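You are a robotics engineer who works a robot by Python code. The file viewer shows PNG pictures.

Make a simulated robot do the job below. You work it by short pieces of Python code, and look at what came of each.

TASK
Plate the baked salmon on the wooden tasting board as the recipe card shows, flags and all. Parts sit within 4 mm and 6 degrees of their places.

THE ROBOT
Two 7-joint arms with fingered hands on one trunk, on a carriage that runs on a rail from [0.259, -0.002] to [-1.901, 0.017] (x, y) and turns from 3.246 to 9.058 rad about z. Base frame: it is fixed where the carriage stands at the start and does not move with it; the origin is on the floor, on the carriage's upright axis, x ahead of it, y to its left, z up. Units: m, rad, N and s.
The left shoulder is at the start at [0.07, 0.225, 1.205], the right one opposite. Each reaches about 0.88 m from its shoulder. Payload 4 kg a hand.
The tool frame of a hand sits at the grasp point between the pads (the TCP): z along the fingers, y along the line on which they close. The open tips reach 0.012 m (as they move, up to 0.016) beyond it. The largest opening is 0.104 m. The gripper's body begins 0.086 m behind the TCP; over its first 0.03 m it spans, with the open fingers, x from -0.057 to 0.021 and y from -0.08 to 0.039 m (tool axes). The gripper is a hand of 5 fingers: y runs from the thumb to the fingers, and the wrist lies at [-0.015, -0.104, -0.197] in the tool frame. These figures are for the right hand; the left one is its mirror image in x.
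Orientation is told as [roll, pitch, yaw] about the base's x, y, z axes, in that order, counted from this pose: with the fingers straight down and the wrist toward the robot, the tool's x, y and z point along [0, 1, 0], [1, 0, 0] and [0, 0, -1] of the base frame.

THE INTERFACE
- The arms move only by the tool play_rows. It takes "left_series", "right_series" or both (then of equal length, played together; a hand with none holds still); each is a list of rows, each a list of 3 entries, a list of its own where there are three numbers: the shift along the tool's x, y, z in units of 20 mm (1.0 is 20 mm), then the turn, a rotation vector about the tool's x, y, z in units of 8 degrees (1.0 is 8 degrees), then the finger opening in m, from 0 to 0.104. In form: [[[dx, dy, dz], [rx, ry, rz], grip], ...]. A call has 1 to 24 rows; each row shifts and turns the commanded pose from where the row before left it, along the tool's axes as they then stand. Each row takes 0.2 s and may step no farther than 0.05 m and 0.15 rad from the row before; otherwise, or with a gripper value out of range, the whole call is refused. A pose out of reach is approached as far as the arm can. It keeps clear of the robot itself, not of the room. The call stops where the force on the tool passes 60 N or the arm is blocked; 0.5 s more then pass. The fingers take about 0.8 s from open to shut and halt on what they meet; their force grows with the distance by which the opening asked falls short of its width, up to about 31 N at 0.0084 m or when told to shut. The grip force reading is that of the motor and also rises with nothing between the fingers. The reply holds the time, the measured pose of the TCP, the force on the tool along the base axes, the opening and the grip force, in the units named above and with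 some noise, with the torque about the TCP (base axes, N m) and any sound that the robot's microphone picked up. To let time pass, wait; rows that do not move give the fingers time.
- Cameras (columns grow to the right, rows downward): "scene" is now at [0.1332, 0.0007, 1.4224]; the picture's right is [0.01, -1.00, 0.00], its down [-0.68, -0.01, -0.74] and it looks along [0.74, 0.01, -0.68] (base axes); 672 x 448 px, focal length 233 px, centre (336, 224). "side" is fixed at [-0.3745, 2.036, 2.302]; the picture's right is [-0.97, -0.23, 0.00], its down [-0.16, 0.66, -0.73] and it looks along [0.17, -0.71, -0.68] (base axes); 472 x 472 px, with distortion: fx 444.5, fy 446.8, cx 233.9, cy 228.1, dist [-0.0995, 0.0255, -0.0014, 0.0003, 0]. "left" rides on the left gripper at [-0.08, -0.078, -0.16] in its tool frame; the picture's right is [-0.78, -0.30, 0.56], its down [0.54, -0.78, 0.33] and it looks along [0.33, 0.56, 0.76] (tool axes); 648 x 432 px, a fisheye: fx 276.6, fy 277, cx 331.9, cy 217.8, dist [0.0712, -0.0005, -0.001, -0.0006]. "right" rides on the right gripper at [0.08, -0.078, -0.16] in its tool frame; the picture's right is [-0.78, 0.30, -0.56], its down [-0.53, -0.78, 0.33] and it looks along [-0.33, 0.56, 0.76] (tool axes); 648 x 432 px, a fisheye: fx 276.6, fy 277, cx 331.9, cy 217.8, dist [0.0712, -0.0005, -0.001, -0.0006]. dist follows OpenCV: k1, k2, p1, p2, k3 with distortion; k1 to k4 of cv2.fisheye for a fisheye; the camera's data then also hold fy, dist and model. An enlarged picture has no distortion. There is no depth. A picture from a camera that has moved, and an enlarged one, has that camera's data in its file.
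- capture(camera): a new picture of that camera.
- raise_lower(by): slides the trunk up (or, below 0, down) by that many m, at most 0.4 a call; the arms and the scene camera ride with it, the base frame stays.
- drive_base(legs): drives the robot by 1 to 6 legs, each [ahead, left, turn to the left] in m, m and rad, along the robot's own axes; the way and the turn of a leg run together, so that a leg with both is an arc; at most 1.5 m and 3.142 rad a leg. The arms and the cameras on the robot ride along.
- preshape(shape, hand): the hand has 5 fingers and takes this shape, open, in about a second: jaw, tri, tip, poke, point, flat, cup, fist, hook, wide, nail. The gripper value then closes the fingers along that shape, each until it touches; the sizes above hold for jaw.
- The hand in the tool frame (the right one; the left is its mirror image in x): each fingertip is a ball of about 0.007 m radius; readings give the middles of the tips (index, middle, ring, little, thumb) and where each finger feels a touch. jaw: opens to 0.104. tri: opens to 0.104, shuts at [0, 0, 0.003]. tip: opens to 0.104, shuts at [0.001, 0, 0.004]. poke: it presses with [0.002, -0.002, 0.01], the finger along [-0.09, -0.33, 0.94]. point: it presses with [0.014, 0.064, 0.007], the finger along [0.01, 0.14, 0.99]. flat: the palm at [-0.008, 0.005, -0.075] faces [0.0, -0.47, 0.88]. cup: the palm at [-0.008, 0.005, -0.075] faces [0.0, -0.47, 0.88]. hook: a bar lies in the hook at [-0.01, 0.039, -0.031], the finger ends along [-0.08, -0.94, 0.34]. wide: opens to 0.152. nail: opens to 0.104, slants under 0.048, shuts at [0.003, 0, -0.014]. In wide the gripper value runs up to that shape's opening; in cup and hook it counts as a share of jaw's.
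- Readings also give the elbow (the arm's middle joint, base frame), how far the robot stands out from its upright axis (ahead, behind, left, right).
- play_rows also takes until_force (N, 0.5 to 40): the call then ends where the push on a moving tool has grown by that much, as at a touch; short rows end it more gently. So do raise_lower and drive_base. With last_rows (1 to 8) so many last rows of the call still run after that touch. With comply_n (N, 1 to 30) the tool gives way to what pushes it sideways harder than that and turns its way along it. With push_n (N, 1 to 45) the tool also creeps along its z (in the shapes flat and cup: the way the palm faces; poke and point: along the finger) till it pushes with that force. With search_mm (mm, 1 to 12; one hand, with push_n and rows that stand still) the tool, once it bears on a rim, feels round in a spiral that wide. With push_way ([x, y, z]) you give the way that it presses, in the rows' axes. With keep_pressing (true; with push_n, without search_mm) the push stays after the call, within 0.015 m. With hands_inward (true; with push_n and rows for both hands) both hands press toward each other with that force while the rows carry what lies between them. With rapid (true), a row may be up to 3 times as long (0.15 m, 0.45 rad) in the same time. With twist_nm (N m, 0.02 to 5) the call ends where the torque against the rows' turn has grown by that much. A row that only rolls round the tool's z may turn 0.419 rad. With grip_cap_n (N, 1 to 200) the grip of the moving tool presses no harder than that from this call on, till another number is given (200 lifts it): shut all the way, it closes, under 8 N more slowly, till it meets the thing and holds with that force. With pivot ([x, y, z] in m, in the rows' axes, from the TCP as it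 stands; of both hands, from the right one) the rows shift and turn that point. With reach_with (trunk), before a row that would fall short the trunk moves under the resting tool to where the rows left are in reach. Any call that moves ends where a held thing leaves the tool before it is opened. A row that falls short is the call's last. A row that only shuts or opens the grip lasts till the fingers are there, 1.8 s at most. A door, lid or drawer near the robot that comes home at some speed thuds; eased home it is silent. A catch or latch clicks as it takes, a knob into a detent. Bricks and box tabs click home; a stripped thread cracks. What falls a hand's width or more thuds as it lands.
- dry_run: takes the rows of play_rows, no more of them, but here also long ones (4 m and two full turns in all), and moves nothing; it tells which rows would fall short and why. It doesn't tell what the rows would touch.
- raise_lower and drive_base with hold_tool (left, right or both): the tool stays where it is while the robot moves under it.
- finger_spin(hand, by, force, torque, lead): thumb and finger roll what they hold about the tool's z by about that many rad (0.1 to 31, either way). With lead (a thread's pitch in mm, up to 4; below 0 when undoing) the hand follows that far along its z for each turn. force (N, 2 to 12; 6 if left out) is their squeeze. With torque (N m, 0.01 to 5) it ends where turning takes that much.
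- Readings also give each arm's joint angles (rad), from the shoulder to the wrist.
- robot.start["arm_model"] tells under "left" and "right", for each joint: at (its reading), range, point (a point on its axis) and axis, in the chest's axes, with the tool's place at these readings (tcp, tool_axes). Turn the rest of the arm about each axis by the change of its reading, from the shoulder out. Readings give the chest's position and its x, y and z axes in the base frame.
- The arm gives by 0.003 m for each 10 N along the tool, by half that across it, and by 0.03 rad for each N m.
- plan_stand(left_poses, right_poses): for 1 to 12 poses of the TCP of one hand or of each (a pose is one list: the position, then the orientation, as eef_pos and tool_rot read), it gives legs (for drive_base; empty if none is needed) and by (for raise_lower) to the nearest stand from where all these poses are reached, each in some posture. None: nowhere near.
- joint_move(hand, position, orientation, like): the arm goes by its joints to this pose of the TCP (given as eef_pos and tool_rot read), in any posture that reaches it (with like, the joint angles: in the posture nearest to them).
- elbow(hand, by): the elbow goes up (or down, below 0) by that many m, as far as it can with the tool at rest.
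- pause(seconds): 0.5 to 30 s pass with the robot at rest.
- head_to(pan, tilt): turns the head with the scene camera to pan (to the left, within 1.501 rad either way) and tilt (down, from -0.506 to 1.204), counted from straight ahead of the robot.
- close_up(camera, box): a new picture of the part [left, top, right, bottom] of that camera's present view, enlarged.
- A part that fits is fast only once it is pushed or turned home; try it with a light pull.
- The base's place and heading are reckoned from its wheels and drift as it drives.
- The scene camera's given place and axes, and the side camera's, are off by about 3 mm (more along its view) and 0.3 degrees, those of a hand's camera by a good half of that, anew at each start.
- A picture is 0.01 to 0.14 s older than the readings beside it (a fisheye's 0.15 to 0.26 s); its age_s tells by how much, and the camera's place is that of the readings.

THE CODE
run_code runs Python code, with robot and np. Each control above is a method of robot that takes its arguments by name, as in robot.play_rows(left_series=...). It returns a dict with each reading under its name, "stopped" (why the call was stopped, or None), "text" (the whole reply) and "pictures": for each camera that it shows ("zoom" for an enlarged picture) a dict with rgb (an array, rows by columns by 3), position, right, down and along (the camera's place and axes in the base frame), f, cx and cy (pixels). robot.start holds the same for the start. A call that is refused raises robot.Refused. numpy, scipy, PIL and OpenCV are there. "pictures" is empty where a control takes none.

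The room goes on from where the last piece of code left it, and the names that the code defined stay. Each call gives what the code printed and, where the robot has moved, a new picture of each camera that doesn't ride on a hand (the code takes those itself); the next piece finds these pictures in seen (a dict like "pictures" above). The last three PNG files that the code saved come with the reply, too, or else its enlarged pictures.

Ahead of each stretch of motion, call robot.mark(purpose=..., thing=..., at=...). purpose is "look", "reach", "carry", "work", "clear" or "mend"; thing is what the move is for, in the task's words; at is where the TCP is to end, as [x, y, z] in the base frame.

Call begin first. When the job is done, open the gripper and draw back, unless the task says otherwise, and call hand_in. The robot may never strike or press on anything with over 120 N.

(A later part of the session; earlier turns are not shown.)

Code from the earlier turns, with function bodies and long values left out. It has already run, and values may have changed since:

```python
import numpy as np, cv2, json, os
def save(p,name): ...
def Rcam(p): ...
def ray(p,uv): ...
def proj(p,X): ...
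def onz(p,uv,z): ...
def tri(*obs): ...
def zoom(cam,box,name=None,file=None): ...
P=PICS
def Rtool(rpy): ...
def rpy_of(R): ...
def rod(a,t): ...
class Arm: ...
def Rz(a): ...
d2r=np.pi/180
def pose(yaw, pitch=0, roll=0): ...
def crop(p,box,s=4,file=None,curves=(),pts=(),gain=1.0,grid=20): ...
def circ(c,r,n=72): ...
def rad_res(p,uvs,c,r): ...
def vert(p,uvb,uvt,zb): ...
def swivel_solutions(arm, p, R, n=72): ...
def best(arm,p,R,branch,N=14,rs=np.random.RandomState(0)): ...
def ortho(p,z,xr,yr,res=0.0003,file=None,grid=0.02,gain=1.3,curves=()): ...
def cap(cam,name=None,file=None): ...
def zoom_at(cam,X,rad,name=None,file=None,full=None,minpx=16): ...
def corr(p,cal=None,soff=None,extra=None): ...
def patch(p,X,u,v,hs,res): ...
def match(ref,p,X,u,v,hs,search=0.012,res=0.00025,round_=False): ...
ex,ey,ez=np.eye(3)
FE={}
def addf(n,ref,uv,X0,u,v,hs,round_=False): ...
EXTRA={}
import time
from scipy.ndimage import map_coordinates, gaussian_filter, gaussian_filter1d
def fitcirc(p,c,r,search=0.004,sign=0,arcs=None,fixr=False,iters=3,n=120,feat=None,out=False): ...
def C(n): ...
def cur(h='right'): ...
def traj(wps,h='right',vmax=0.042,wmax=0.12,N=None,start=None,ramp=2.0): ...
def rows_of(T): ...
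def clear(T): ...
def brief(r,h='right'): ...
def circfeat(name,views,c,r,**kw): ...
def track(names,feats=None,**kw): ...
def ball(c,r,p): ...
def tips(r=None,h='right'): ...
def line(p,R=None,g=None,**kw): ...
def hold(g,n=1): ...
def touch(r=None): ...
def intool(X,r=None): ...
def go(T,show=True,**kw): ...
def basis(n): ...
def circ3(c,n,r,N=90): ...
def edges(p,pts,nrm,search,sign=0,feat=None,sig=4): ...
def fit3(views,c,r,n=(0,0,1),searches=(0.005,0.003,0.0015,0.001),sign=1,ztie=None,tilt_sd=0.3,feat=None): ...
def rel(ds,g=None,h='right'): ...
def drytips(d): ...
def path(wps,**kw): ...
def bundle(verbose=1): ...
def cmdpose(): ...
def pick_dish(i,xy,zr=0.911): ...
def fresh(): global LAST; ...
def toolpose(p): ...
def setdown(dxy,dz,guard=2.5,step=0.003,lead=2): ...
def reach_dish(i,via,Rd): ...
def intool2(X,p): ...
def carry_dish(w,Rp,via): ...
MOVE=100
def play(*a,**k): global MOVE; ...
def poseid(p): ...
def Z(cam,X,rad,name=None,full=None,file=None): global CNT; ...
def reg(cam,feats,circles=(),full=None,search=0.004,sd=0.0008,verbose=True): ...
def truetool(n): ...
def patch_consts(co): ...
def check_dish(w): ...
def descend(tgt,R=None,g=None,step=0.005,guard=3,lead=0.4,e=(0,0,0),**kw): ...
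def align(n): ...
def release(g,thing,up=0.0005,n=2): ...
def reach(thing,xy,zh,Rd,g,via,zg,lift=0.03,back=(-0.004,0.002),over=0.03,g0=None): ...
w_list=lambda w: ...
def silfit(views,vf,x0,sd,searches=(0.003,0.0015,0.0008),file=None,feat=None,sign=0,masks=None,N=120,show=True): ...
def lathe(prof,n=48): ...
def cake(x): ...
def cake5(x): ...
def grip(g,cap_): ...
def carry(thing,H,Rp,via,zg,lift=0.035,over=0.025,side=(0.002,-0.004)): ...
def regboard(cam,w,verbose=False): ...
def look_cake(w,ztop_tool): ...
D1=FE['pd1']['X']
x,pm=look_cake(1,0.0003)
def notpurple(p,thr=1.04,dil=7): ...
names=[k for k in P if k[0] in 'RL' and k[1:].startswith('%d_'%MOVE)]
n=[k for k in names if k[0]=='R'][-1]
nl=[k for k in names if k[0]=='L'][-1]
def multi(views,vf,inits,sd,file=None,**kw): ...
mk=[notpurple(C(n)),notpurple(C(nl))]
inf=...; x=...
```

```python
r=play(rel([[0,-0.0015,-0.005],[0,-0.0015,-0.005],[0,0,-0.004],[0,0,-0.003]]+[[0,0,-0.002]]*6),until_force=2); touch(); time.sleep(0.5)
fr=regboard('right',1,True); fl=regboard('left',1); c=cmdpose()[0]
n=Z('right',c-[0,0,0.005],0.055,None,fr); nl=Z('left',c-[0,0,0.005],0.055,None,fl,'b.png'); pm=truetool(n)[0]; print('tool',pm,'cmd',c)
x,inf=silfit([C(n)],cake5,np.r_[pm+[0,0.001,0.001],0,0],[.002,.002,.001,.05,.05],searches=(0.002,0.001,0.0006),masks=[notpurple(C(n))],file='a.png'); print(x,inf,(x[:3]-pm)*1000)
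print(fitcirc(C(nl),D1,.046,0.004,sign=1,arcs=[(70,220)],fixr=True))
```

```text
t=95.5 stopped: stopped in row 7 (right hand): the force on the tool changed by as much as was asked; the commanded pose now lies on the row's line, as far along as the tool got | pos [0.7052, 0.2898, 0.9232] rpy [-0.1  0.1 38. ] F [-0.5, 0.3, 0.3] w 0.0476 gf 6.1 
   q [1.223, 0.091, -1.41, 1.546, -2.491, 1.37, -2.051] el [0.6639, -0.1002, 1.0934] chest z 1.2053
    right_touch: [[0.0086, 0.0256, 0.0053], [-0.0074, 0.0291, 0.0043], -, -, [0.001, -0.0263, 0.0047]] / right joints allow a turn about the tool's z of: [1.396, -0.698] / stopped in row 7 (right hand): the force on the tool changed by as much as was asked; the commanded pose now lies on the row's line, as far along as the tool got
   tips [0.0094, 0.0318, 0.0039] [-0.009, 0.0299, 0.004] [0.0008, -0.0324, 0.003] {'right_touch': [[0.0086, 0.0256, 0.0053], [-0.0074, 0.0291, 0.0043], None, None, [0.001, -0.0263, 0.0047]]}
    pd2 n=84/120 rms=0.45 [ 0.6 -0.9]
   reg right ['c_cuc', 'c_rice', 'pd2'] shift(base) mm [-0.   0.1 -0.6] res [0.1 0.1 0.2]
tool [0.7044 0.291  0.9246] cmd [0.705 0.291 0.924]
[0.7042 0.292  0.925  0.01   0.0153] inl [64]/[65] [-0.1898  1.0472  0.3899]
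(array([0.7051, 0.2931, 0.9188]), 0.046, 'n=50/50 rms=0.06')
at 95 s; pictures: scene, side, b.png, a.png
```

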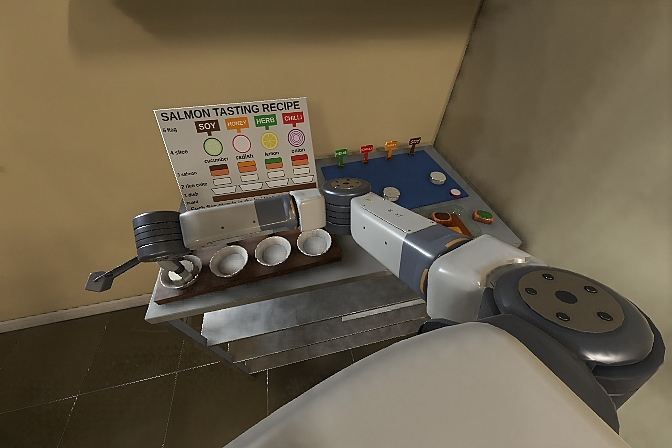

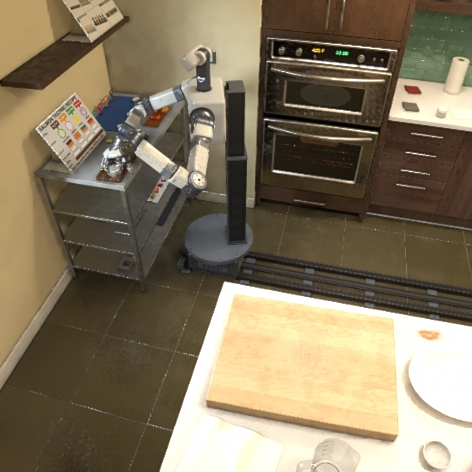

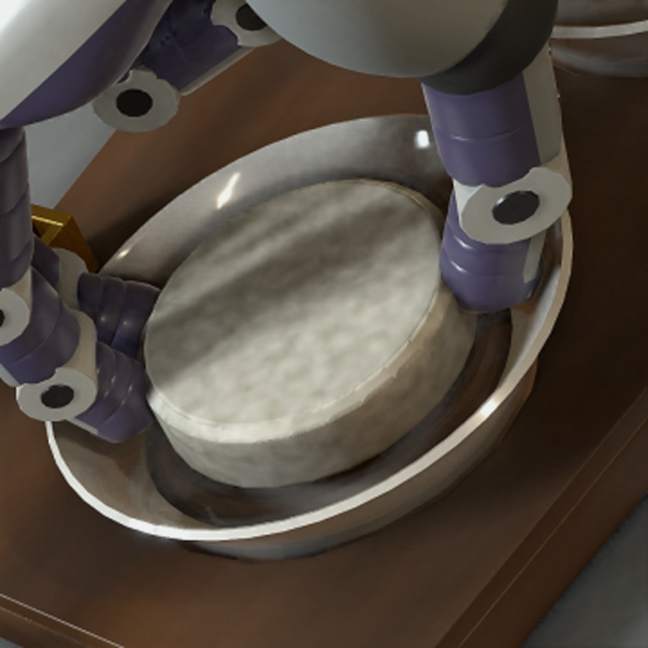

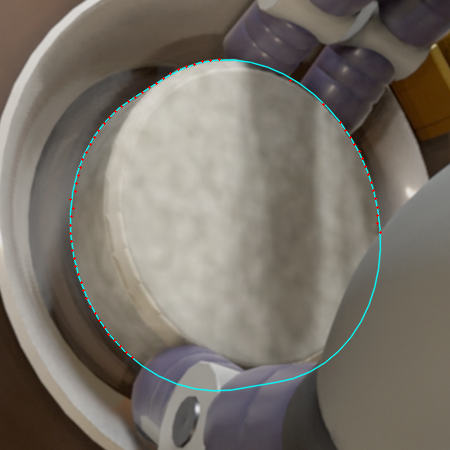

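```python
robot.mark(purpose='clear',thing='rice cake',at=list(cur()[0]))
r=play(rel([[0.0002,0.0003,0.002],[0,0,0.002]],0.059)); touch()
fl=regboard('left',1); nl=Z('left',D1,0.055,None,fl,'c.png')
R1=[0.8672,-0.1658]
reach('rice cake',R1,0.926,pose(5),0.074,[[0.76,0.15,0.972],[0.83,-0.06,0.975]],0.904,back=(-0.004,0.008),lift=0.025)
def check_cake(w,file='b.png'):
    fs=regboard('scene',w); fl=regboard('left',w); W=FE['w%d'%w]['X']; Dn=FE['pd%d'%w]
    a=Z('scene',[*W[:2],0.91],0.07,None,fs); b=Z('left',[*W[:2],0.91],0.06,None,fl)
    ob=[(C(k),proj(C(k),fitcirc(C(k),Dn['X'],.046,0.003,sign=1,fixr=True)[0])[0]) for k in (a,b)]; X,e=tri(*ob)
    if np.linalg.norm(X-Dn['X'])>0.0005: Dn['obs']={}; print('dish moved',(X-Dn['X'])*1000)
    Dn['X']=np.r_[X[:2],0.9188]
    cs=[fitcirc(C(k),[*X[:2],0.9143],.0272,0.004,sign=1,arcs=ar) for k,ar in ((a,[(-60,130)]),(b,[(230,60)]))]; print([(c,round(r_,4),i) for c,r_,i in cs])
    x,inf=silfit([C(a),C(b)],cake5,np.r_[(cs[0][0][:2]+cs[1][0][:2])/2,0.9145,0,0],[.003,.003,.001,.02,.02],searches=(0.002,0.001,0.0006),file=file)
    print('dish %d off'%w,np.round((X-W)*1000,1),'cake',x,inf,'off well',np.round((x[:2]-W[:2])*1000,1),'off dish',np.round((x[:2]-X[:2])*1000,1)); return x
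PC={1:check_cake(1)}
def find_cake(c,ztop,marks):
    fr=reg('right',marks); n=Z('right',[*c[:2],ztop-0.004],0.04,None,fr); pm=truetool(n)[0]; pc=cmdpose()[0]
    x,inf=silfit([C(n)],cake5,np.r_[c[:2],ztop,0,0],[.005,.005,.0004,.002,.002],file='a.png',masks=[notpurple(C(n))]); print('cake',x,inf,'tool',pm,'cmd',pc); return x[:3],pm-pc
ck,e=find_cake(R1,0.9042,['lemon','onion','cuc','h4','c_oni','fherb'])
```

```text
t=96.3 stopped: None | pos [0.7047, 0.2909, 0.9281] rpy [-0.1  0.1 38. ] F [0.6, -0.7, 1.2] w 0.055 gf 0.1 
   q [1.23, 0.091, -1.405, 1.548, -2.482, 1.377, -2.054] el [0.663, -0.1032, 1.0967] chest z 1.2053
    right_touch: [[0.0141, 0.0404, 0.0072], [-0.0122, 0.0407, 0.008], -, -, [0.0033, -0.0411, 0.0068]] / right joints allow a turn about the tool's z of: [1.396, -0.698]
   tips [0.0096, 0.0357, 0.0039] [-0.0086, 0.0353, 0.0038] [0.0002, -0.0346, 0.0037] {'right_touch': [[0.0141, 0.0404, 0.0072], [-0.0122, 0.0407, 0.008], None, None, [0.0033, -0.0411, 0.0068]]}
rows 15 {'card': 0.068, 'wall': 0.4, 'back': 0.226} every row is in reach
t=99.9 stopped: None | pos [0.8673, -0.1641, 0.9294] rpy [0.  0.2 5.2] F [-0.3, -1.0, 0.5] w 0.0746 gf 0.0 
   q [1.072, 1.19, -1.203, 1.894, -2.313, 1.159, -2.115] el [0.5705, -0.4471, 1.1422] chest z 1.2047
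    right joints allow a turn about the tool's z of: [5.411, -0.524]
[(array([0.7055, 0.2922, 0.9143]), np.float64(0.0279), 'n=63/63 rms=0.08'), (array([0.7052, 0.2917, 0.9143]), np.float64(0.0281), 'n=60/64 rms=0.14')]
dish 1 off [-0.1 -0.7 18.5] cake [ 0.7048  0.2918  0.916  -0.014  -0.0024] inl [99, 112]/[112, 120] off well [-0.4 -1.7] off dish [-0.3 -1. ]
   reg right ['lemon', 'cuc', 'h4', 'fherb'] shift(base) mm [-0.3  0.3 -1.2] res [0.  0.3 0.2 0.4]
cake [ 0.8676 -0.166   0.9045 -0.0002  0.0001] inl [59]/[59] tool [ 0.8677 -0.1653  0.9286] cmd [ 0.8669 -0.1653  0.9262]
at 100 s; pictures: scene, side, c.png, b.png, a.png
```

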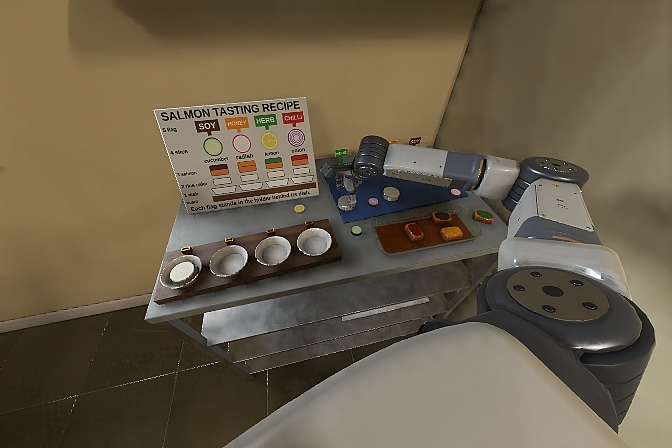

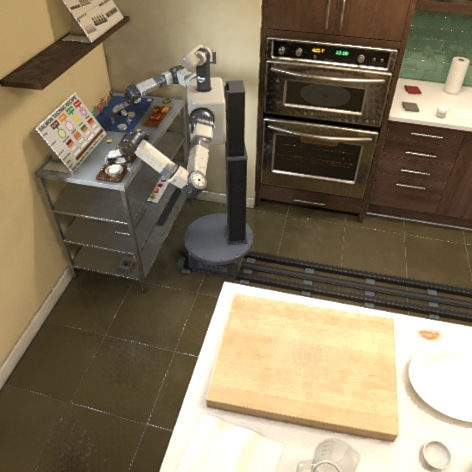

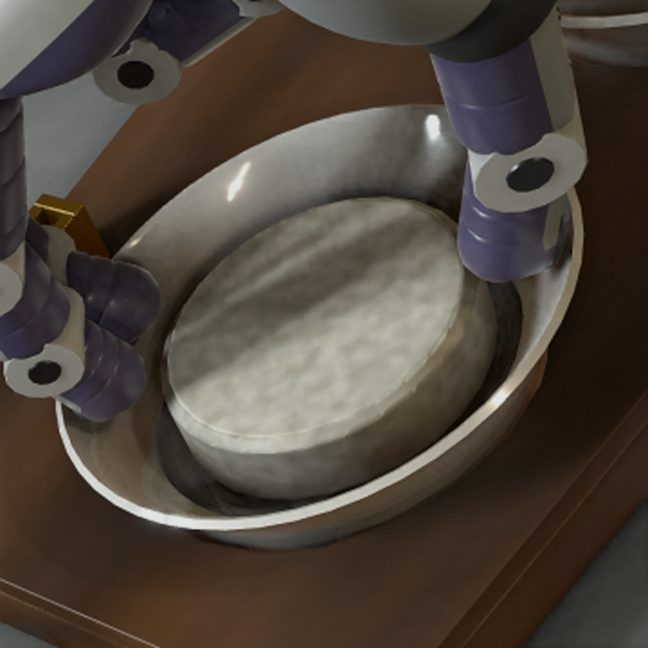

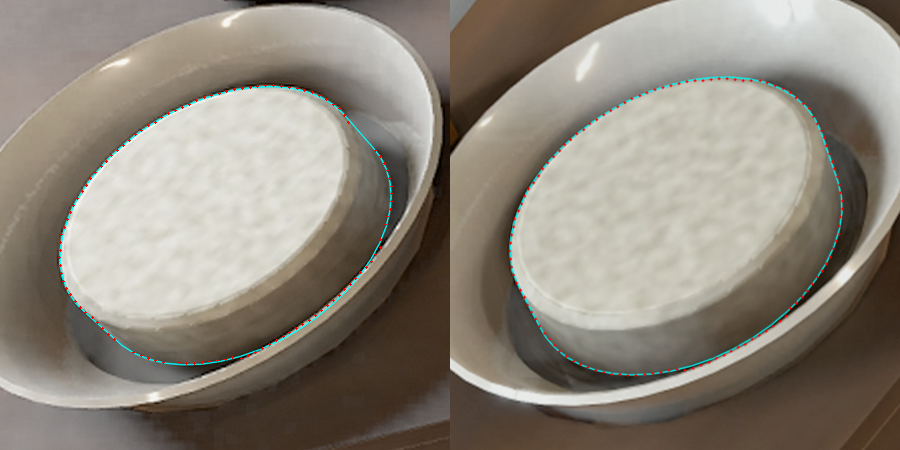

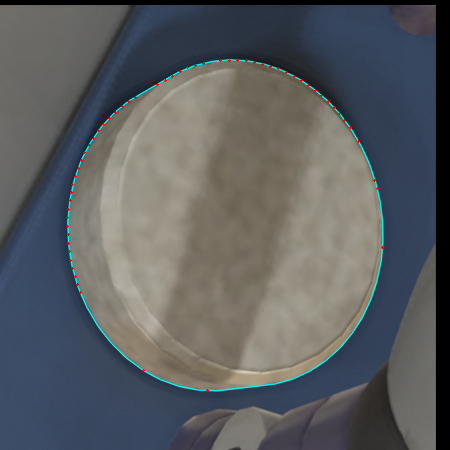

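```python
def target(w,top=None):
    A=FE['w%d'%w]['X'][:2]; B=FE['pd%d'%w]['X'][:2] if top is None else np.array(top[:2]); return (A+B)/2
def look_cake(w):
    fr=regboard('right',w,True); c=cmdpose()[0]; n=Z('right',c-[0,0,0.01],0.06,None,fr); pm=truetool(n)[0]; Dn=FE['pd%d'%w]['X']
    dd=fitcirc(C(n),Dn,.046,0.004,sign=1,arcs=[(80,200)],fixr=True); sh=(dd[0]-Dn)[:2]
    x,inf=silfit([C(n)],cake5,np.r_[pm+[0,0.0005,0.0005],0,0],[.003,.003,.0008,.05,.05],searches=(0.002,0.001,0.0006),masks=[notpurple(C(n))],file='a.png')
    d=target(w)+sh-x[:2]; print('tool',pm,'cmd',c,'cake',x,inf,'dish seen',dd[2],sh*1000,'trim',d*1000); return d,pm,c
def put_cake(w,d,pm,c,zrel=0.9255):
    d=d+0.4*(pm-c)[:2]; dz=0.5*(pm[2]+c[2])-zrel; k=np.array([0.24,0.28,0.24,0.14,0.10])
    r=play(rel([[d[0]*a,d[1]*a,-dz*b] for a,b in zip([.5,.5,0,0,0],k)]),until_force=2); touch(); time.sleep(0.5)
    fr=regboard('right',w); c=cmdpose()[0]; n=Z('right',c-[0,0,0.005],0.06,None,fr); pm=truetool(n)[0]; Dn=FE['pd%d'%w]['X']
    dd=fitcirc(C(n),Dn,.046,0.004,sign=1,arcs=[(80,200)],fixr=True); sh=(dd[0]-Dn)[:2]
    x,inf=silfit([C(n)],cake5,np.r_[pm+[0,0.0005,0.0005],0,0],[.003,.003,.0008,.05,.05],searches=(0.002,0.001,0.0006),masks=[notpurple(C(n))],file='c.png')
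    d=target(w)+sh-x[:2]; print('cake',x,inf,'left to trim',d*1000); return d
r=descend(ck+Rz(5*d2r)@[-0.0004,0,0]+[0,0,-0.0004],e=0.6*e); assert not r['stopped']
grip(0.04,6)
carry('rice cake',[*target(2),0.942],pose(35),[[0.78,0.03,0.968]],0.9255,lift=0.04,over=0.018,side=(0.004,-0.01))
d,pm,c=look_cake(2)
assert np.linalg.norm(d)<0.005
d=put_cake(2,d,pm,c)
```

```text
t=101.5 stopped: None | pos [0.8657, -0.1641, 0.9027] rpy [-0.1  0.2  5.2] F [1.1, 0.1, -0.2] w 0.0746 gf 0.0 
   q [1.026, 1.183, -1.222, 1.876, -2.361, 1.112, -2.087] el [0.5747, -0.4461, 1.1346] chest z 1.2047
    right joints allow a turn about the tool's z of: [5.411, -0.524]
   read-target mm [-1.5  1.9 -1.4]
t=102.9 stopped: None | pos [0.8658, -0.1642, 0.9028] rpy [-0.1  0.2  5.2] F [0.3, -0.2, -0.4] w 0.0485 gf 6.2 
   q [1.026, 1.183, -1.222, 1.876, -2.361, 1.112, -2.086] el [0.5733, -0.4466, 1.1326] chest z 1.2047
    right_mean force: [-0.08, 0.02, -0.17] / right_touch: [[0.0082, 0.0244, 0.0035], [-0.0075, 0.0233, 0.0041], -, -, [0.0011, -0.0285, 0.0023]] / right joints allow a turn about the tool's z of: [5.411, -0.524]
   tips [0.0094, 0.0298, 0.0035] [-0.0092, 0.0286, 0.0041] [0.0001, -0.0347, 0.0023] {'right_touch': [[0.0082, 0.0244, 0.0035], [-0.0075, 0.0233, 0.0041], None, None, [0.0011, -0.0285, 0.0023]]}
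rows 13 {'card': 0.072, 'wall': 0.4, 'back': 0.237} every row is in reach
t=105.9 stopped: None | pos [0.7098, 0.1845, 0.9415] rpy [ 0.1 -0.1 35. ] F [0.4, -0.6, 0.1] w 0.0458 gf 6.0 
   q [1.204, 0.387, -1.363, 1.895, -2.463, 1.459, -2.0] el [0.6746, -0.2021, 1.0938] chest z 1.2047
    right_touch: [[0.0089, 0.0248, 0.0047], [-0.0079, 0.0245, 0.0034], -, -, [0.0005, -0.0274, 0.0035]] / right joints allow a turn about the tool's z of: [5.236, -0.698]
   tips [0.0085, 0.0296, 0.0036] [-0.0092, 0.0286, 0.0041] [0.0001, -0.0325, 0.003] {'right_touch': [[0.0089, 0.0248, 0.0047], [-0.0079, 0.0245, 0.0034], None, None, [0.0005, -0.0274, 0.0035]]}
    pd1 n=106/120 rms=0.46 [-1.5 -2.5]
    pd3 n=87/120 rms=0.45 [-1.3  0.6]
   reg right ['h1', 'h3', 'h4', 'c_cuc', 'c_rice', 'pd1', 'pd3'] shift(base) mm [-0.1  1.1  2.5] res [0.3 0.  0.1 0.2 0.1 0.2 0.1]
tool [0.7101 0.1843 0.9438] cmd [0.7104 0.1832 0.9418] cake [ 0.7071  0.1859  0.9444 -0.0521  0.0058] inl [50]/[54] dish seen n=40/40 rms=0.06 [-0.2225 -0.0388] trim [ 3.1191 -3.1564]
t=107.3 stopped: None | pos [0.7135, 0.1806, 0.9259] rpy [ 0.2 -0.2 35. ] F [-1.5, -0.3, 0.1] w 0.0458 gf 5.7 
   q [1.18, 0.403, -1.382, 1.885, -2.492, 1.421, -2.002] el [0.6737, -0.2071, 1.0874] chest z 1.2042
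    right_touch: [[0.009, 0.0254, 0.0057], [-0.0076, 0.0296, 0.0041], -, -, [0.0004, -0.0275, 0.0032]] / right joints allow a turn about the tool's z of: [5.236, -0.698]
   tips [0.0085, 0.0296, 0.0036] [-0.0087, 0.0288, 0.0028] [0.0001, -0.0325, 0.003] {'right_touch': [[0.009, 0.0254, 0.0057], [-0.0076, 0.0296, 0.0041], None, None, [0.0004, -0.0275, 0.0032]]}
cake [ 0.7081  0.179   0.9367  0.1572 -0.2816] inl [49]/[56] left to trim [2.8429 5.6676]
at 108 s; pictures: scene, side, a.png, c.png
```

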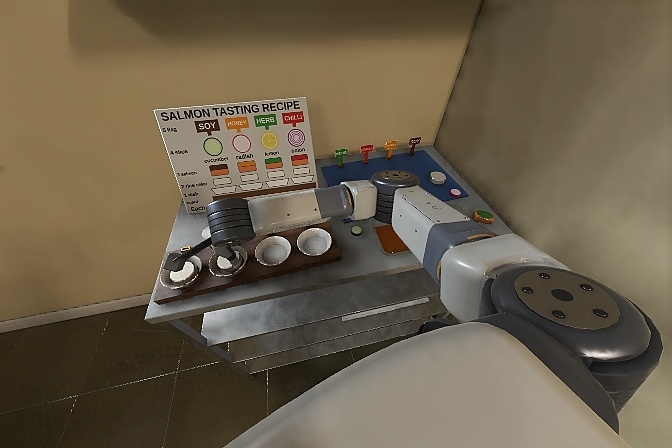

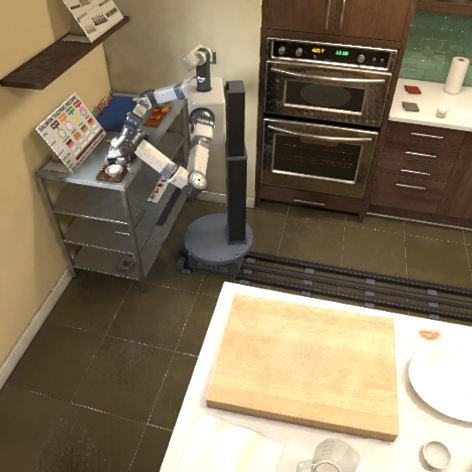

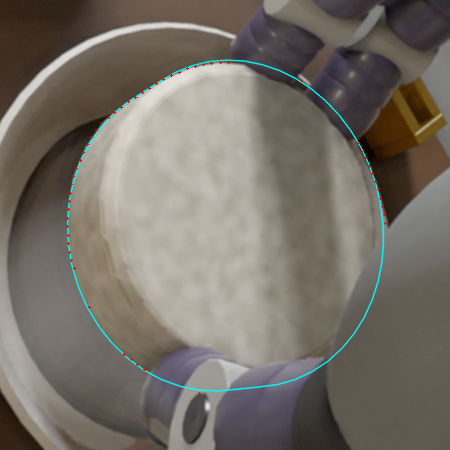

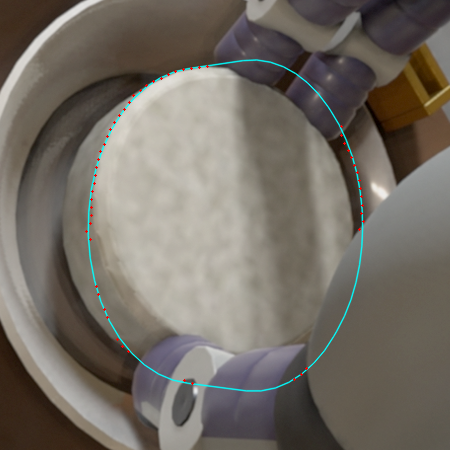

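```python
def texmatch(ref,Xref,yaw_d,p,X,rad=0.022,search=0.006,res=0.0002,dyaws=(-6,-3,0,3,6),s1=1.5,s2=8):
    def bp(im):
        g=np.log(im.mean(2)+15); return cv2.GaussianBlur(g,(0,0),s1)-cv2.GaussianBlur(g,(0,0),s2)
    I,ok=patch(p,np.array(X,float),ex,ey,(rad+search,rad+search),res); I=bp(I); lim=2.0*np.median(np.abs(I))*1.48; I=np.clip(I,-lim,lim); best=None
    for dy in dyaws:
        Q=Rz(-(yaw_d+dy)*d2r); T,ok=patch(ref,np.array(Xref,float),Q@ex,Q@ey,(rad,rad),res); T=bp(T); lim=2.0*np.median(np.abs(T))*1.48; T=np.clip(T,-lim,lim)
        yy,xx=np.mgrid[:T.shape[0],:T.shape[1]]; mask=(np.hypot(yy-T.shape[0]//2,xx-T.shape[1]//2)<=T.shape[0]//2).astype(np.float32)
        M=np.nan_to_num(cv2.matchTemplate(I,T,cv2.TM_CCOEFF_NORMED,mask=mask)); i,j=np.unravel_index(M.argmax(),M.shape)
        if best is None or M[i,j]>best[0]: best=(float(M[i,j]),np.array(X,float)+res*np.array([j-(M.shape[1]-1)/2,i-(M.shape[0]-1)/2,0]),dy)
    return best
nref=[k for k in P if k.startswith('R%d_'%(MOVE-4))][-1]; print(nref)
fl=regboard('left',2); c=cmdpose()[0]; nl=Z('left',c-[0,0,0.005],0.055,None,fl,'b.png'); n=[k for k in P if k.startswith('R%d_'%MOVE)][-1]
def held_cake(nref,ck,yaw_d,n,nl,c):
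    a=texmatch(C(nref),ck,yaw_d,C(n),c+[0,0,0.001]); b=texmatch(C(nref),ck,yaw_d,C(nl),c+[0,0,0.001]); print('   ',a,b)
    X,e=tri((C(n),proj(C(n),a[1])[0]),(C(nl),proj(C(nl),b[1])[0])); print('    cake top',X,np.array(e)*1000); return a,X
a,X=held_cake(nref,ck,30,n,nl,c); print('tool',truetool(n)[0],'cmd',c,'trim',(target(2)-X[:2])*1000)
print(fitcirc(C(nl),FE['pd2']['X'],.046,0.004,sign=1,arcs=[(70,220)],fixr=True),FE['pd2']['X'],FE['w2']['X'])
```

```text
R116_176
    (0.47772151231765747, array([0.71  , 0.1827, 0.9257]), -3) (0.51875901222229, array([0.7094, 0.1845, 0.9257]), -3)
    cake top [0.7116 0.1824 0.9233] [0.0357 0.0357]
tool [0.7133 0.181  0.9256] cmd [0.7134 0.1805 0.9247] trim [-1.2405  0.4302]
(array([0.7109, 0.1838, 0.9188]), 0.046, 'n=50/50 rms=0.17') [0.7104 0.1822 0.9188] [0.7104 0.1834 0.9002]
at 108 s; pictures: scene, side, b.png
```

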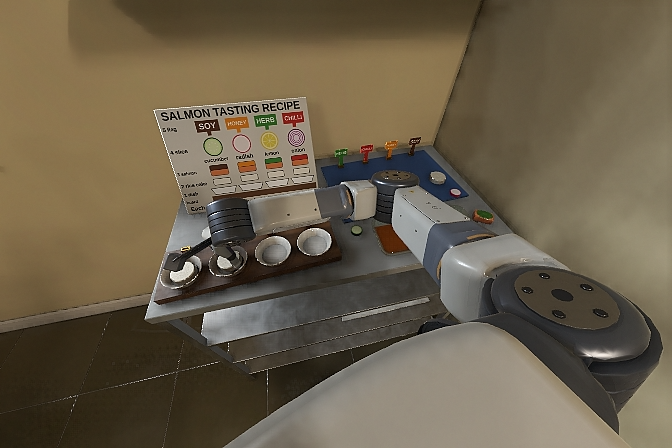

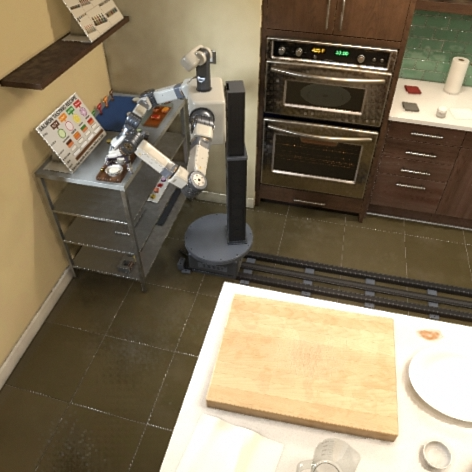

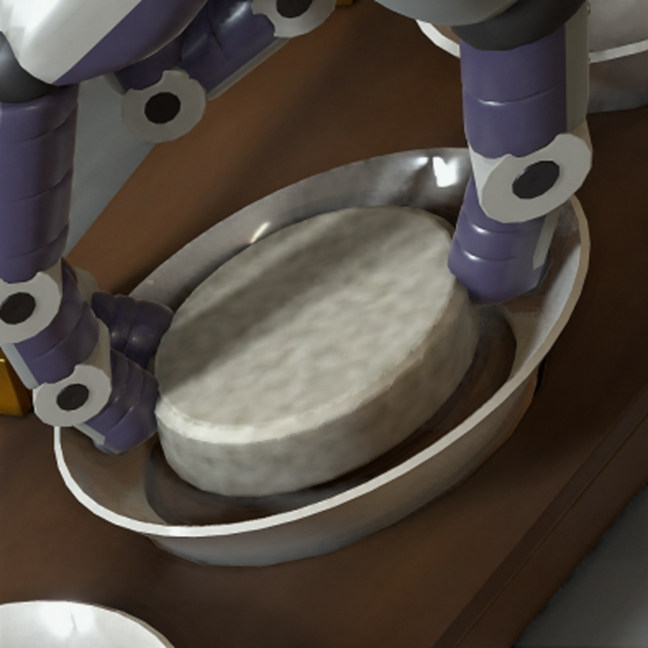

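```python
def let_cake(d=(0,0)):
    robot.mark(purpose='clear',thing='rice cake',at=list(cur()[0]))
    r=play(rel([[d[0],d[1],0.003],[0,0,0.003]],0.058)); touch()
let_cake((-0.0011,0.0003))
R2=[0.8757,-0.3236]
reach('rice cake',R2,0.926,pose(-10),0.074,[[0.77,0.03,0.972],[0.845,-0.22,0.972]],0.904,back=(-0.003,0.008),lift=0.025)
PC[2]=check_cake(2)
def find_cake(c,ztop,marks):
    fr=reg('right',marks); n=Z('right',[*c[:2],ztop-0.004],0.04,None,fr); pm=truetool(n)[0]; pc=cmdpose()[0]
    x,inf=silfit([C(n)],cake5,np.r_[c[:2],ztop,0,0],[.005,.005,.0004,.002,.002],file='a.png'); print('cake',x,inf,'tool',pm,'cmd',pc); return x[:3],pm-pc,n
ck,e,nref=find_cake(R2,0.9043,['onion','cuc','fherb','fchilli','fhoney','radish'])
```

```text
t=108.5 stopped: None | pos [0.7132, 0.1812, 0.931] rpy [ 0.2 -0.2 35. ] F [-0.4, 0.2, 0.0] w 0.0579 gf 0.0 
   q [1.189, 0.4, -1.377, 1.89, -2.482, 1.433, -2.0] el [0.6741, -0.2078, 1.0863] chest z 1.2042
    right_touch: [-, [-0.0121, 0.0381, 0.0099], -, -, [0.0031, -0.0426, 0.01]] / right joints allow a turn about the tool's z of: [5.236, -0.698]
   tips [0.0087, 0.0356, 0.0043] [-0.0083, 0.0356, 0.0049] [-0.0003, -0.037, 0.0027] {'right_touch': [None, [-0.0121, 0.0381, 0.0099], None, None, [0.0031, -0.0426, 0.01]]}
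rows 16 {'card': 0.108, 'wall': 0.25, 'back': 0.221} every row is in reach
t=112.2 stopped: None | pos [0.875, -0.3256, 0.9256] rpy [ 0.1  0.2 -9.6] F [0.0, 0.4, -0.5] w 0.0769 gf 0.0 
   q [0.972, 1.463, -1.168, 1.794, -2.218, 0.995, -2.115] el [0.5084, -0.4951, 1.181] chest z 1.2046
    right joints allow a turn about the tool's z of: [5.585, -0.524]
dish moved [ 0.1102  1.7139 -0.0507]
[(array([0.7115, 0.1819, 0.9143]), np.float64(0.028), 'n=60/63 rms=0.09'), (array([0.7116, 0.1812, 0.9143]), np.float64(0.028), 'n=50/64 rms=0.13')]
dish 2 off [ 0.1  0.6 18.5] cake [ 0.7108  0.1817  0.9159 -0.0209 -0.0038] inl [100, 96]/[111, 117] off well [ 0.5 -1.6] off dish [ 0.3 -2.2]
   reg right ['onion', 'fherb', 'fchilli', 'fhoney'] shift(base) mm [0.5 0.4 0.1] res [0.  0.2 0.1 0.2]
cake [ 0.8761 -0.3233  0.9042  0.0001  0.0001] inl [120]/[120] tool [ 0.8764 -0.3248  0.9265] cmd [ 0.8763 -0.3234  0.926 ]
at 112 s; pictures: scene, side, b.png, a.png
```

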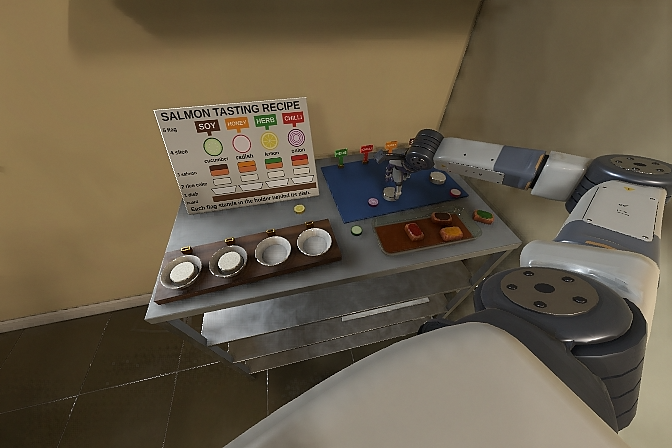

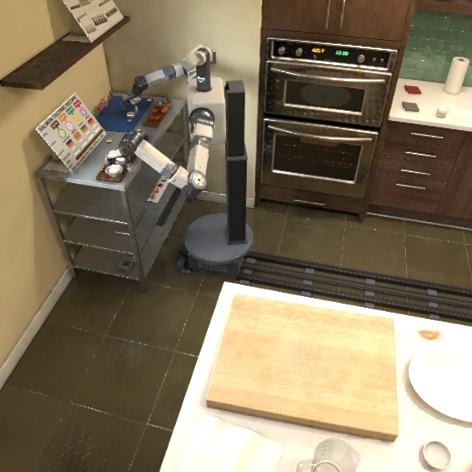

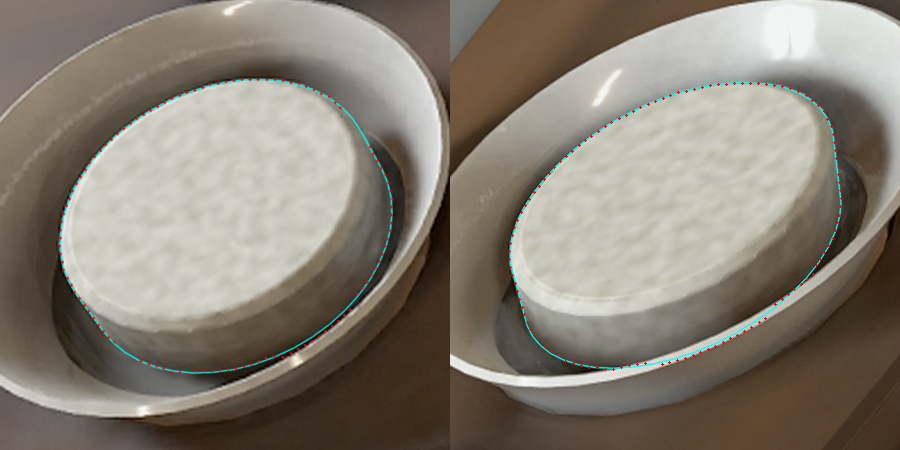

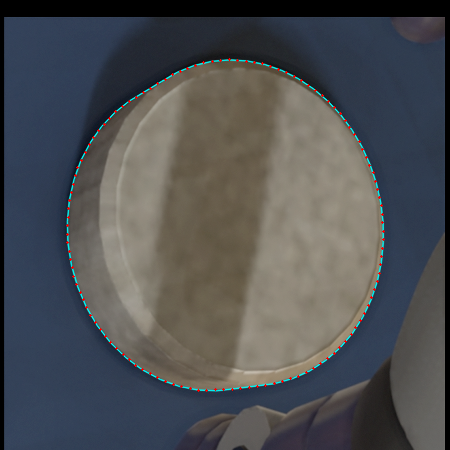

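```python
def look_cake(w,nref,ck,yaw_d):
    fr=regboard('right',w,True); fl=regboard('left',w); c=cmdpose()[0]; n=Z('right',c-[0,0,0.01],0.06,None,fr,'a.png'); nl=Z('left',c-[0,0,0.005],0.05,None,fl,'b.png'); pm=truetool(n)[0]
    a,X=held_cake(nref,ck,yaw_d,n,nl,pm); d=target(w)-X[:2]; print('tool',pm,'cmd',c,'trim',d*1000); assert a[0]>0.3 and abs(X[2]-pm[2])<0.004 and np.linalg.norm(d)<0.005
    return d,pm,c
def put_cake(d,pm,c,zrel=0.926):
    d=d+0.4*(pm-c)[:2]; dz=0.5*(pm[2]+c[2])-zrel; k=np.array([0.24,0.28,0.24,0.14,0.10])
    r=play(rel([[d[0]*a,d[1]*a,-dz*b] for a,b in zip([.5,.5,0,0,0],k)]),until_force=2); touch(); time.sleep(0.5)
r=descend(ck+Rz(-10*d2r)@[-0.0002,0,0]+[0,0,-0.0004],e=0.5*e); assert not r['stopped']
grip(0.04,6)
carry('rice cake',[*target(3),0.942],pose(30),[[0.78,-0.09,0.968]],0.9255,lift=0.04,over=0.018,side=(0.004,-0.01))
d,pm,c=look_cake(3,nref,ck,40)
put_cake(d,pm,c)
d,pm,c=look_cake(3,nref,ck,40)
```

```text
t=113.8 stopped: None | pos [0.8763, -0.3228, 0.9042] rpy [ 0.1  0.2 -9.6] F [0.1, -1.1, 0.1] w 0.0769 gf 0.1 
   q [0.939, 1.443, -1.187, 1.78, -2.264, 0.958, -2.075] el [0.5128, -0.494, 1.1752] chest z 1.2046
    right joints allow a turn about the tool's z of: [5.585, -0.524]
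   read-target mm [0.4 0.4 0.4]
t=115.1 stopped: None | pos [0.8763, -0.3229, 0.904] rpy [ 0.1  0.2 -9.6] F [-0.2, 0.7, -0.1] w 0.046 gf 5.8 
   q [0.939, 1.443, -1.187, 1.78, -2.264, 0.958, -2.075] el [0.5128, -0.494, 1.1752] chest z 1.2046
    right_mean force: [-0.01, -0.06, 0.11] / right_touch: [[0.007, 0.0239, 0.0041], [-0.0069, 0.0241, 0.0043], -, -, [0.0002, -0.0287, 0.0037]] / right joints allow a turn about the tool's z of: [5.585, -0.524]
   tips [0.0089, 0.029, 0.0043] [-0.0089, 0.0291, 0.0046] [0.0002, -0.0345, 0.0028] {'right_touch': [[0.007, 0.0239, 0.0041], [-0.0069, 0.0241, 0.0043], None, None, [0.0002, -0.0287, 0.0037]]}
rows 14 {'card': 0.135, 'wall': 0.251, 'back': 0.231} every row is in reach
t=118.5 stopped: None | pos [0.7146, 0.073, 0.9418] rpy [-0.1  0.1 30.1] F [0.5, -0.5, -0.2] w 0.046 gf 6.0 
   q [1.114, 0.693, -1.283, 2.149, -2.463, 1.478, -1.995] el [0.6519, -0.3094, 1.0883] chest z 1.2068
    right_touch: [[0.0068, 0.0228, 0.0054], [-0.0062, 0.0236, 0.0053], -, -, [-0.001, -0.0287, 0.0041]] / right joints allow a turn about the tool's z of: [5.236, -0.698]
   tips [0.0095, 0.028, 0.0037] [-0.0086, 0.0279, 0.0039] [-0.0005, -0.0334, 0.0029] {'right_touch': [[0.0068, 0.0228, 0.0054], [-0.0062, 0.0236, 0.0053], None, None, [-0.001, -0.0287, 0.0041]]}
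    pd2 n=106/120 rms=0.38 [-0.5 -0.5]
    pd4 n=94/120 rms=0.32 [-0.2 -1.2]
   reg right ['h2', 'c_cuc', 'c_rice', 'pd2', 'pd4'] shift(base) mm [ 0.8  0.6 -0.7] res [0.1 0.2 0.2 0.2 0. ]
    (0.4479827582836151, array([0.7142, 0.0723, 0.9427]), 0) (0.46271276473999023, array([0.715 , 0.0713, 0.9427]), 0)
    cake top [0.7138 0.0725 0.9436] [0.2239 0.2239]
tool [0.7156 0.0733 0.9417] cmd [0.7159 0.0731 0.942 ] trim [2.0684 0.5883]
t=120.0 stopped: None | pos [0.7176, 0.0743, 0.9268] rpy [ 0.   0.1 30. ] F [0.0, 1.2, 0.0] w 0.0456 gf 6.3 
   q [1.089, 0.695, -1.304, 2.128, -2.498, 1.447, -1.995] el [0.6516, -0.3093, 1.0841] chest z 1.2068
    right_touch: [[0.0069, 0.0225, 0.0046], [-0.0068, 0.0237, 0.0049], -, -, [-0.0015, -0.0281, 0.004]] / right joints allow a turn about the tool's z of: [5.236, -0.698]
   tips [0.0095, 0.028, 0.0037] [-0.0086, 0.0279, 0.0039] [-0.0005, -0.0334, 0.0029] {'right_touch': [[0.0069, 0.0225, 0.0046], [-0.0068, 0.0237, 0.0049], None, None, [-0.0015, -0.0281, 0.004]]}
    pd2 n=98/120 rms=0.16 [ 1.1 -0.8]
    pd4 n=92/120 rms=0.19 [ 1.5 -0.6]
   reg right ['h2', 'c_cuc', 'c_rice', 'pd2', 'pd4'] shift(base) mm [-1.2  0.6  0. ] res [0.1 0.1 0.1 0.2 0.1]
    (0.4719570279121399, array([0.7157, 0.0733, 0.9272]), 0) (0.47439661622047424, array([0.7155, 0.0733, 0.9272]), 0)
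    cake top [0.7156 0.0733 0.9272] [0.0834 0.0834]
tool [0.7171 0.0741 0.9262] cmd [0.7175 0.0737 0.926 ] trim [ 0.3256 -0.2246]
at 120 s; pictures: scene, side, a.png, b.png
```

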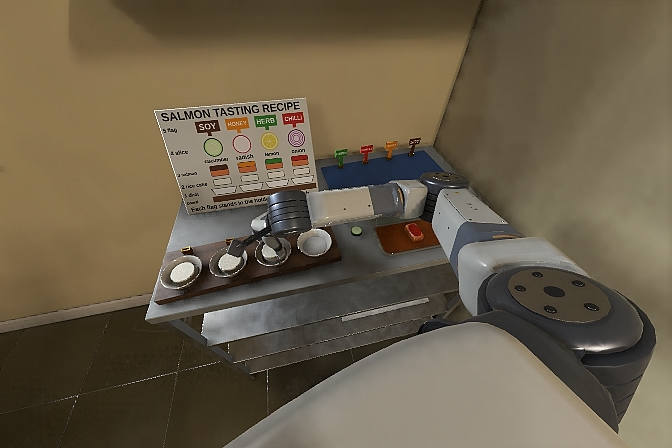

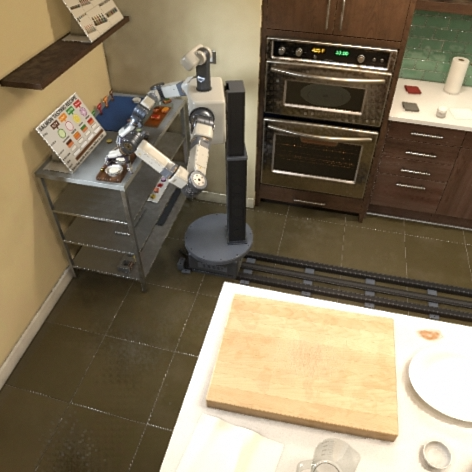

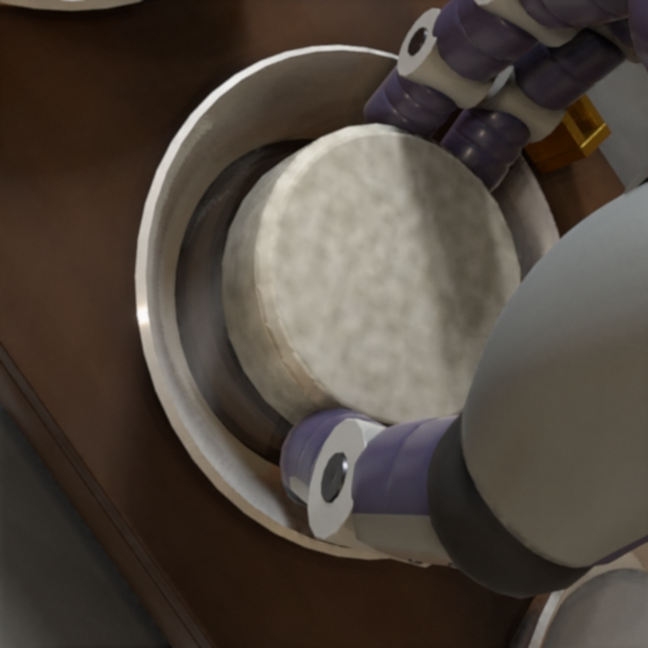

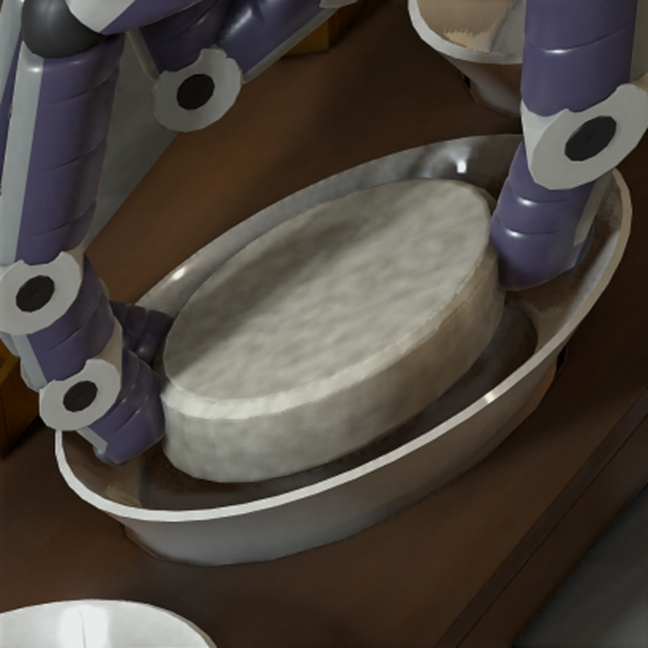

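```python
def let_cake(d=(0,0)):
    robot.mark(purpose='clear',thing='rice cake',at=list(cur()[0])); b=cur()[1]@[0,-0.001,0]
    r=play(rel([[d[0],d[1],0.002],[b[0],b[1],0.004]],0.057)); touch()
let_cake((0.0002,0))
R3=[0.9195,-0.5213]
reach('rice cake',R3,0.926,pose(-30),0.074,[[0.77,-0.07,0.972],[0.88,-0.41,0.972]],0.904,back=(-0.003,0.008),lift=0.025)
PC[3]=check_cake(3)
ck,e,nref=find_cake(R3,0.9043,['onion','fchilli','fhoney','fsoy','radish'])
```

```text
t=120.9 stopped: None | pos [0.7164, 0.0742, 0.9322] rpy [-0.1  0.1 30. ] F [0.6, -0.2, 0.2] w 0.0571 gf 0.1 
   q [1.1, 0.695, -1.297, 2.135, -2.484, 1.457, -1.995] el [0.6518, -0.3052, 1.0861] chest z 1.2068
    right joints allow a turn about the tool's z of: [5.236, -0.698]
   tips [0.0088, 0.0353, 0.0041] [-0.0084, 0.0352, 0.0044] [-0.0007, -0.039, 0.0032] {}
rows 19 {'card': 0.134, 'wall': 0.048, 'back': 0.187} every row is in reach
t=125.2 stopped: None | pos [0.9203, -0.5226, 0.9262] rpy [ -0.1   0.1 -29.8] F [-0.5, -0.5, 0.5] w 0.0737 gf 0.0 
   q [0.909, 1.459, -1.073, 1.262, -2.053, 0.906, -2.316] el [0.5089, -0.4964, 1.1797] chest z 1.2068
    right joints allow a turn about the tool's z of: [1.571, -0.349]
[(array([0.7165, 0.0731, 0.9143]), np.float64(0.028), 'n=58/63 rms=0.10'), (array([0.7167, 0.0723, 0.9143]), np.float64(0.0279), 'n=45/64 rms=0.17')]
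dish 3 off [ 0.2 -0.2 18.5] cake [ 0.7161  0.0728  0.9162  0.0007 -0.0131] inl [105, 86]/[105, 92] off well [ 0.3 -0.4] off dish [ 0.1 -0.2]
   reg right ['fhoney', 'fsoy', 'radish'] shift(base) mm [ 0.4 -0.3 -0.2] res [0.2 0.1 0.1]
cake [ 0.9197 -0.5209  0.9044 -0.0001  0.0004] inl [120]/[120] tool [ 0.9201 -0.5225  0.9267] cmd [ 0.9191 -0.5209  0.9262]
at 125 s; pictures: scene, side, b.png, a.png
```

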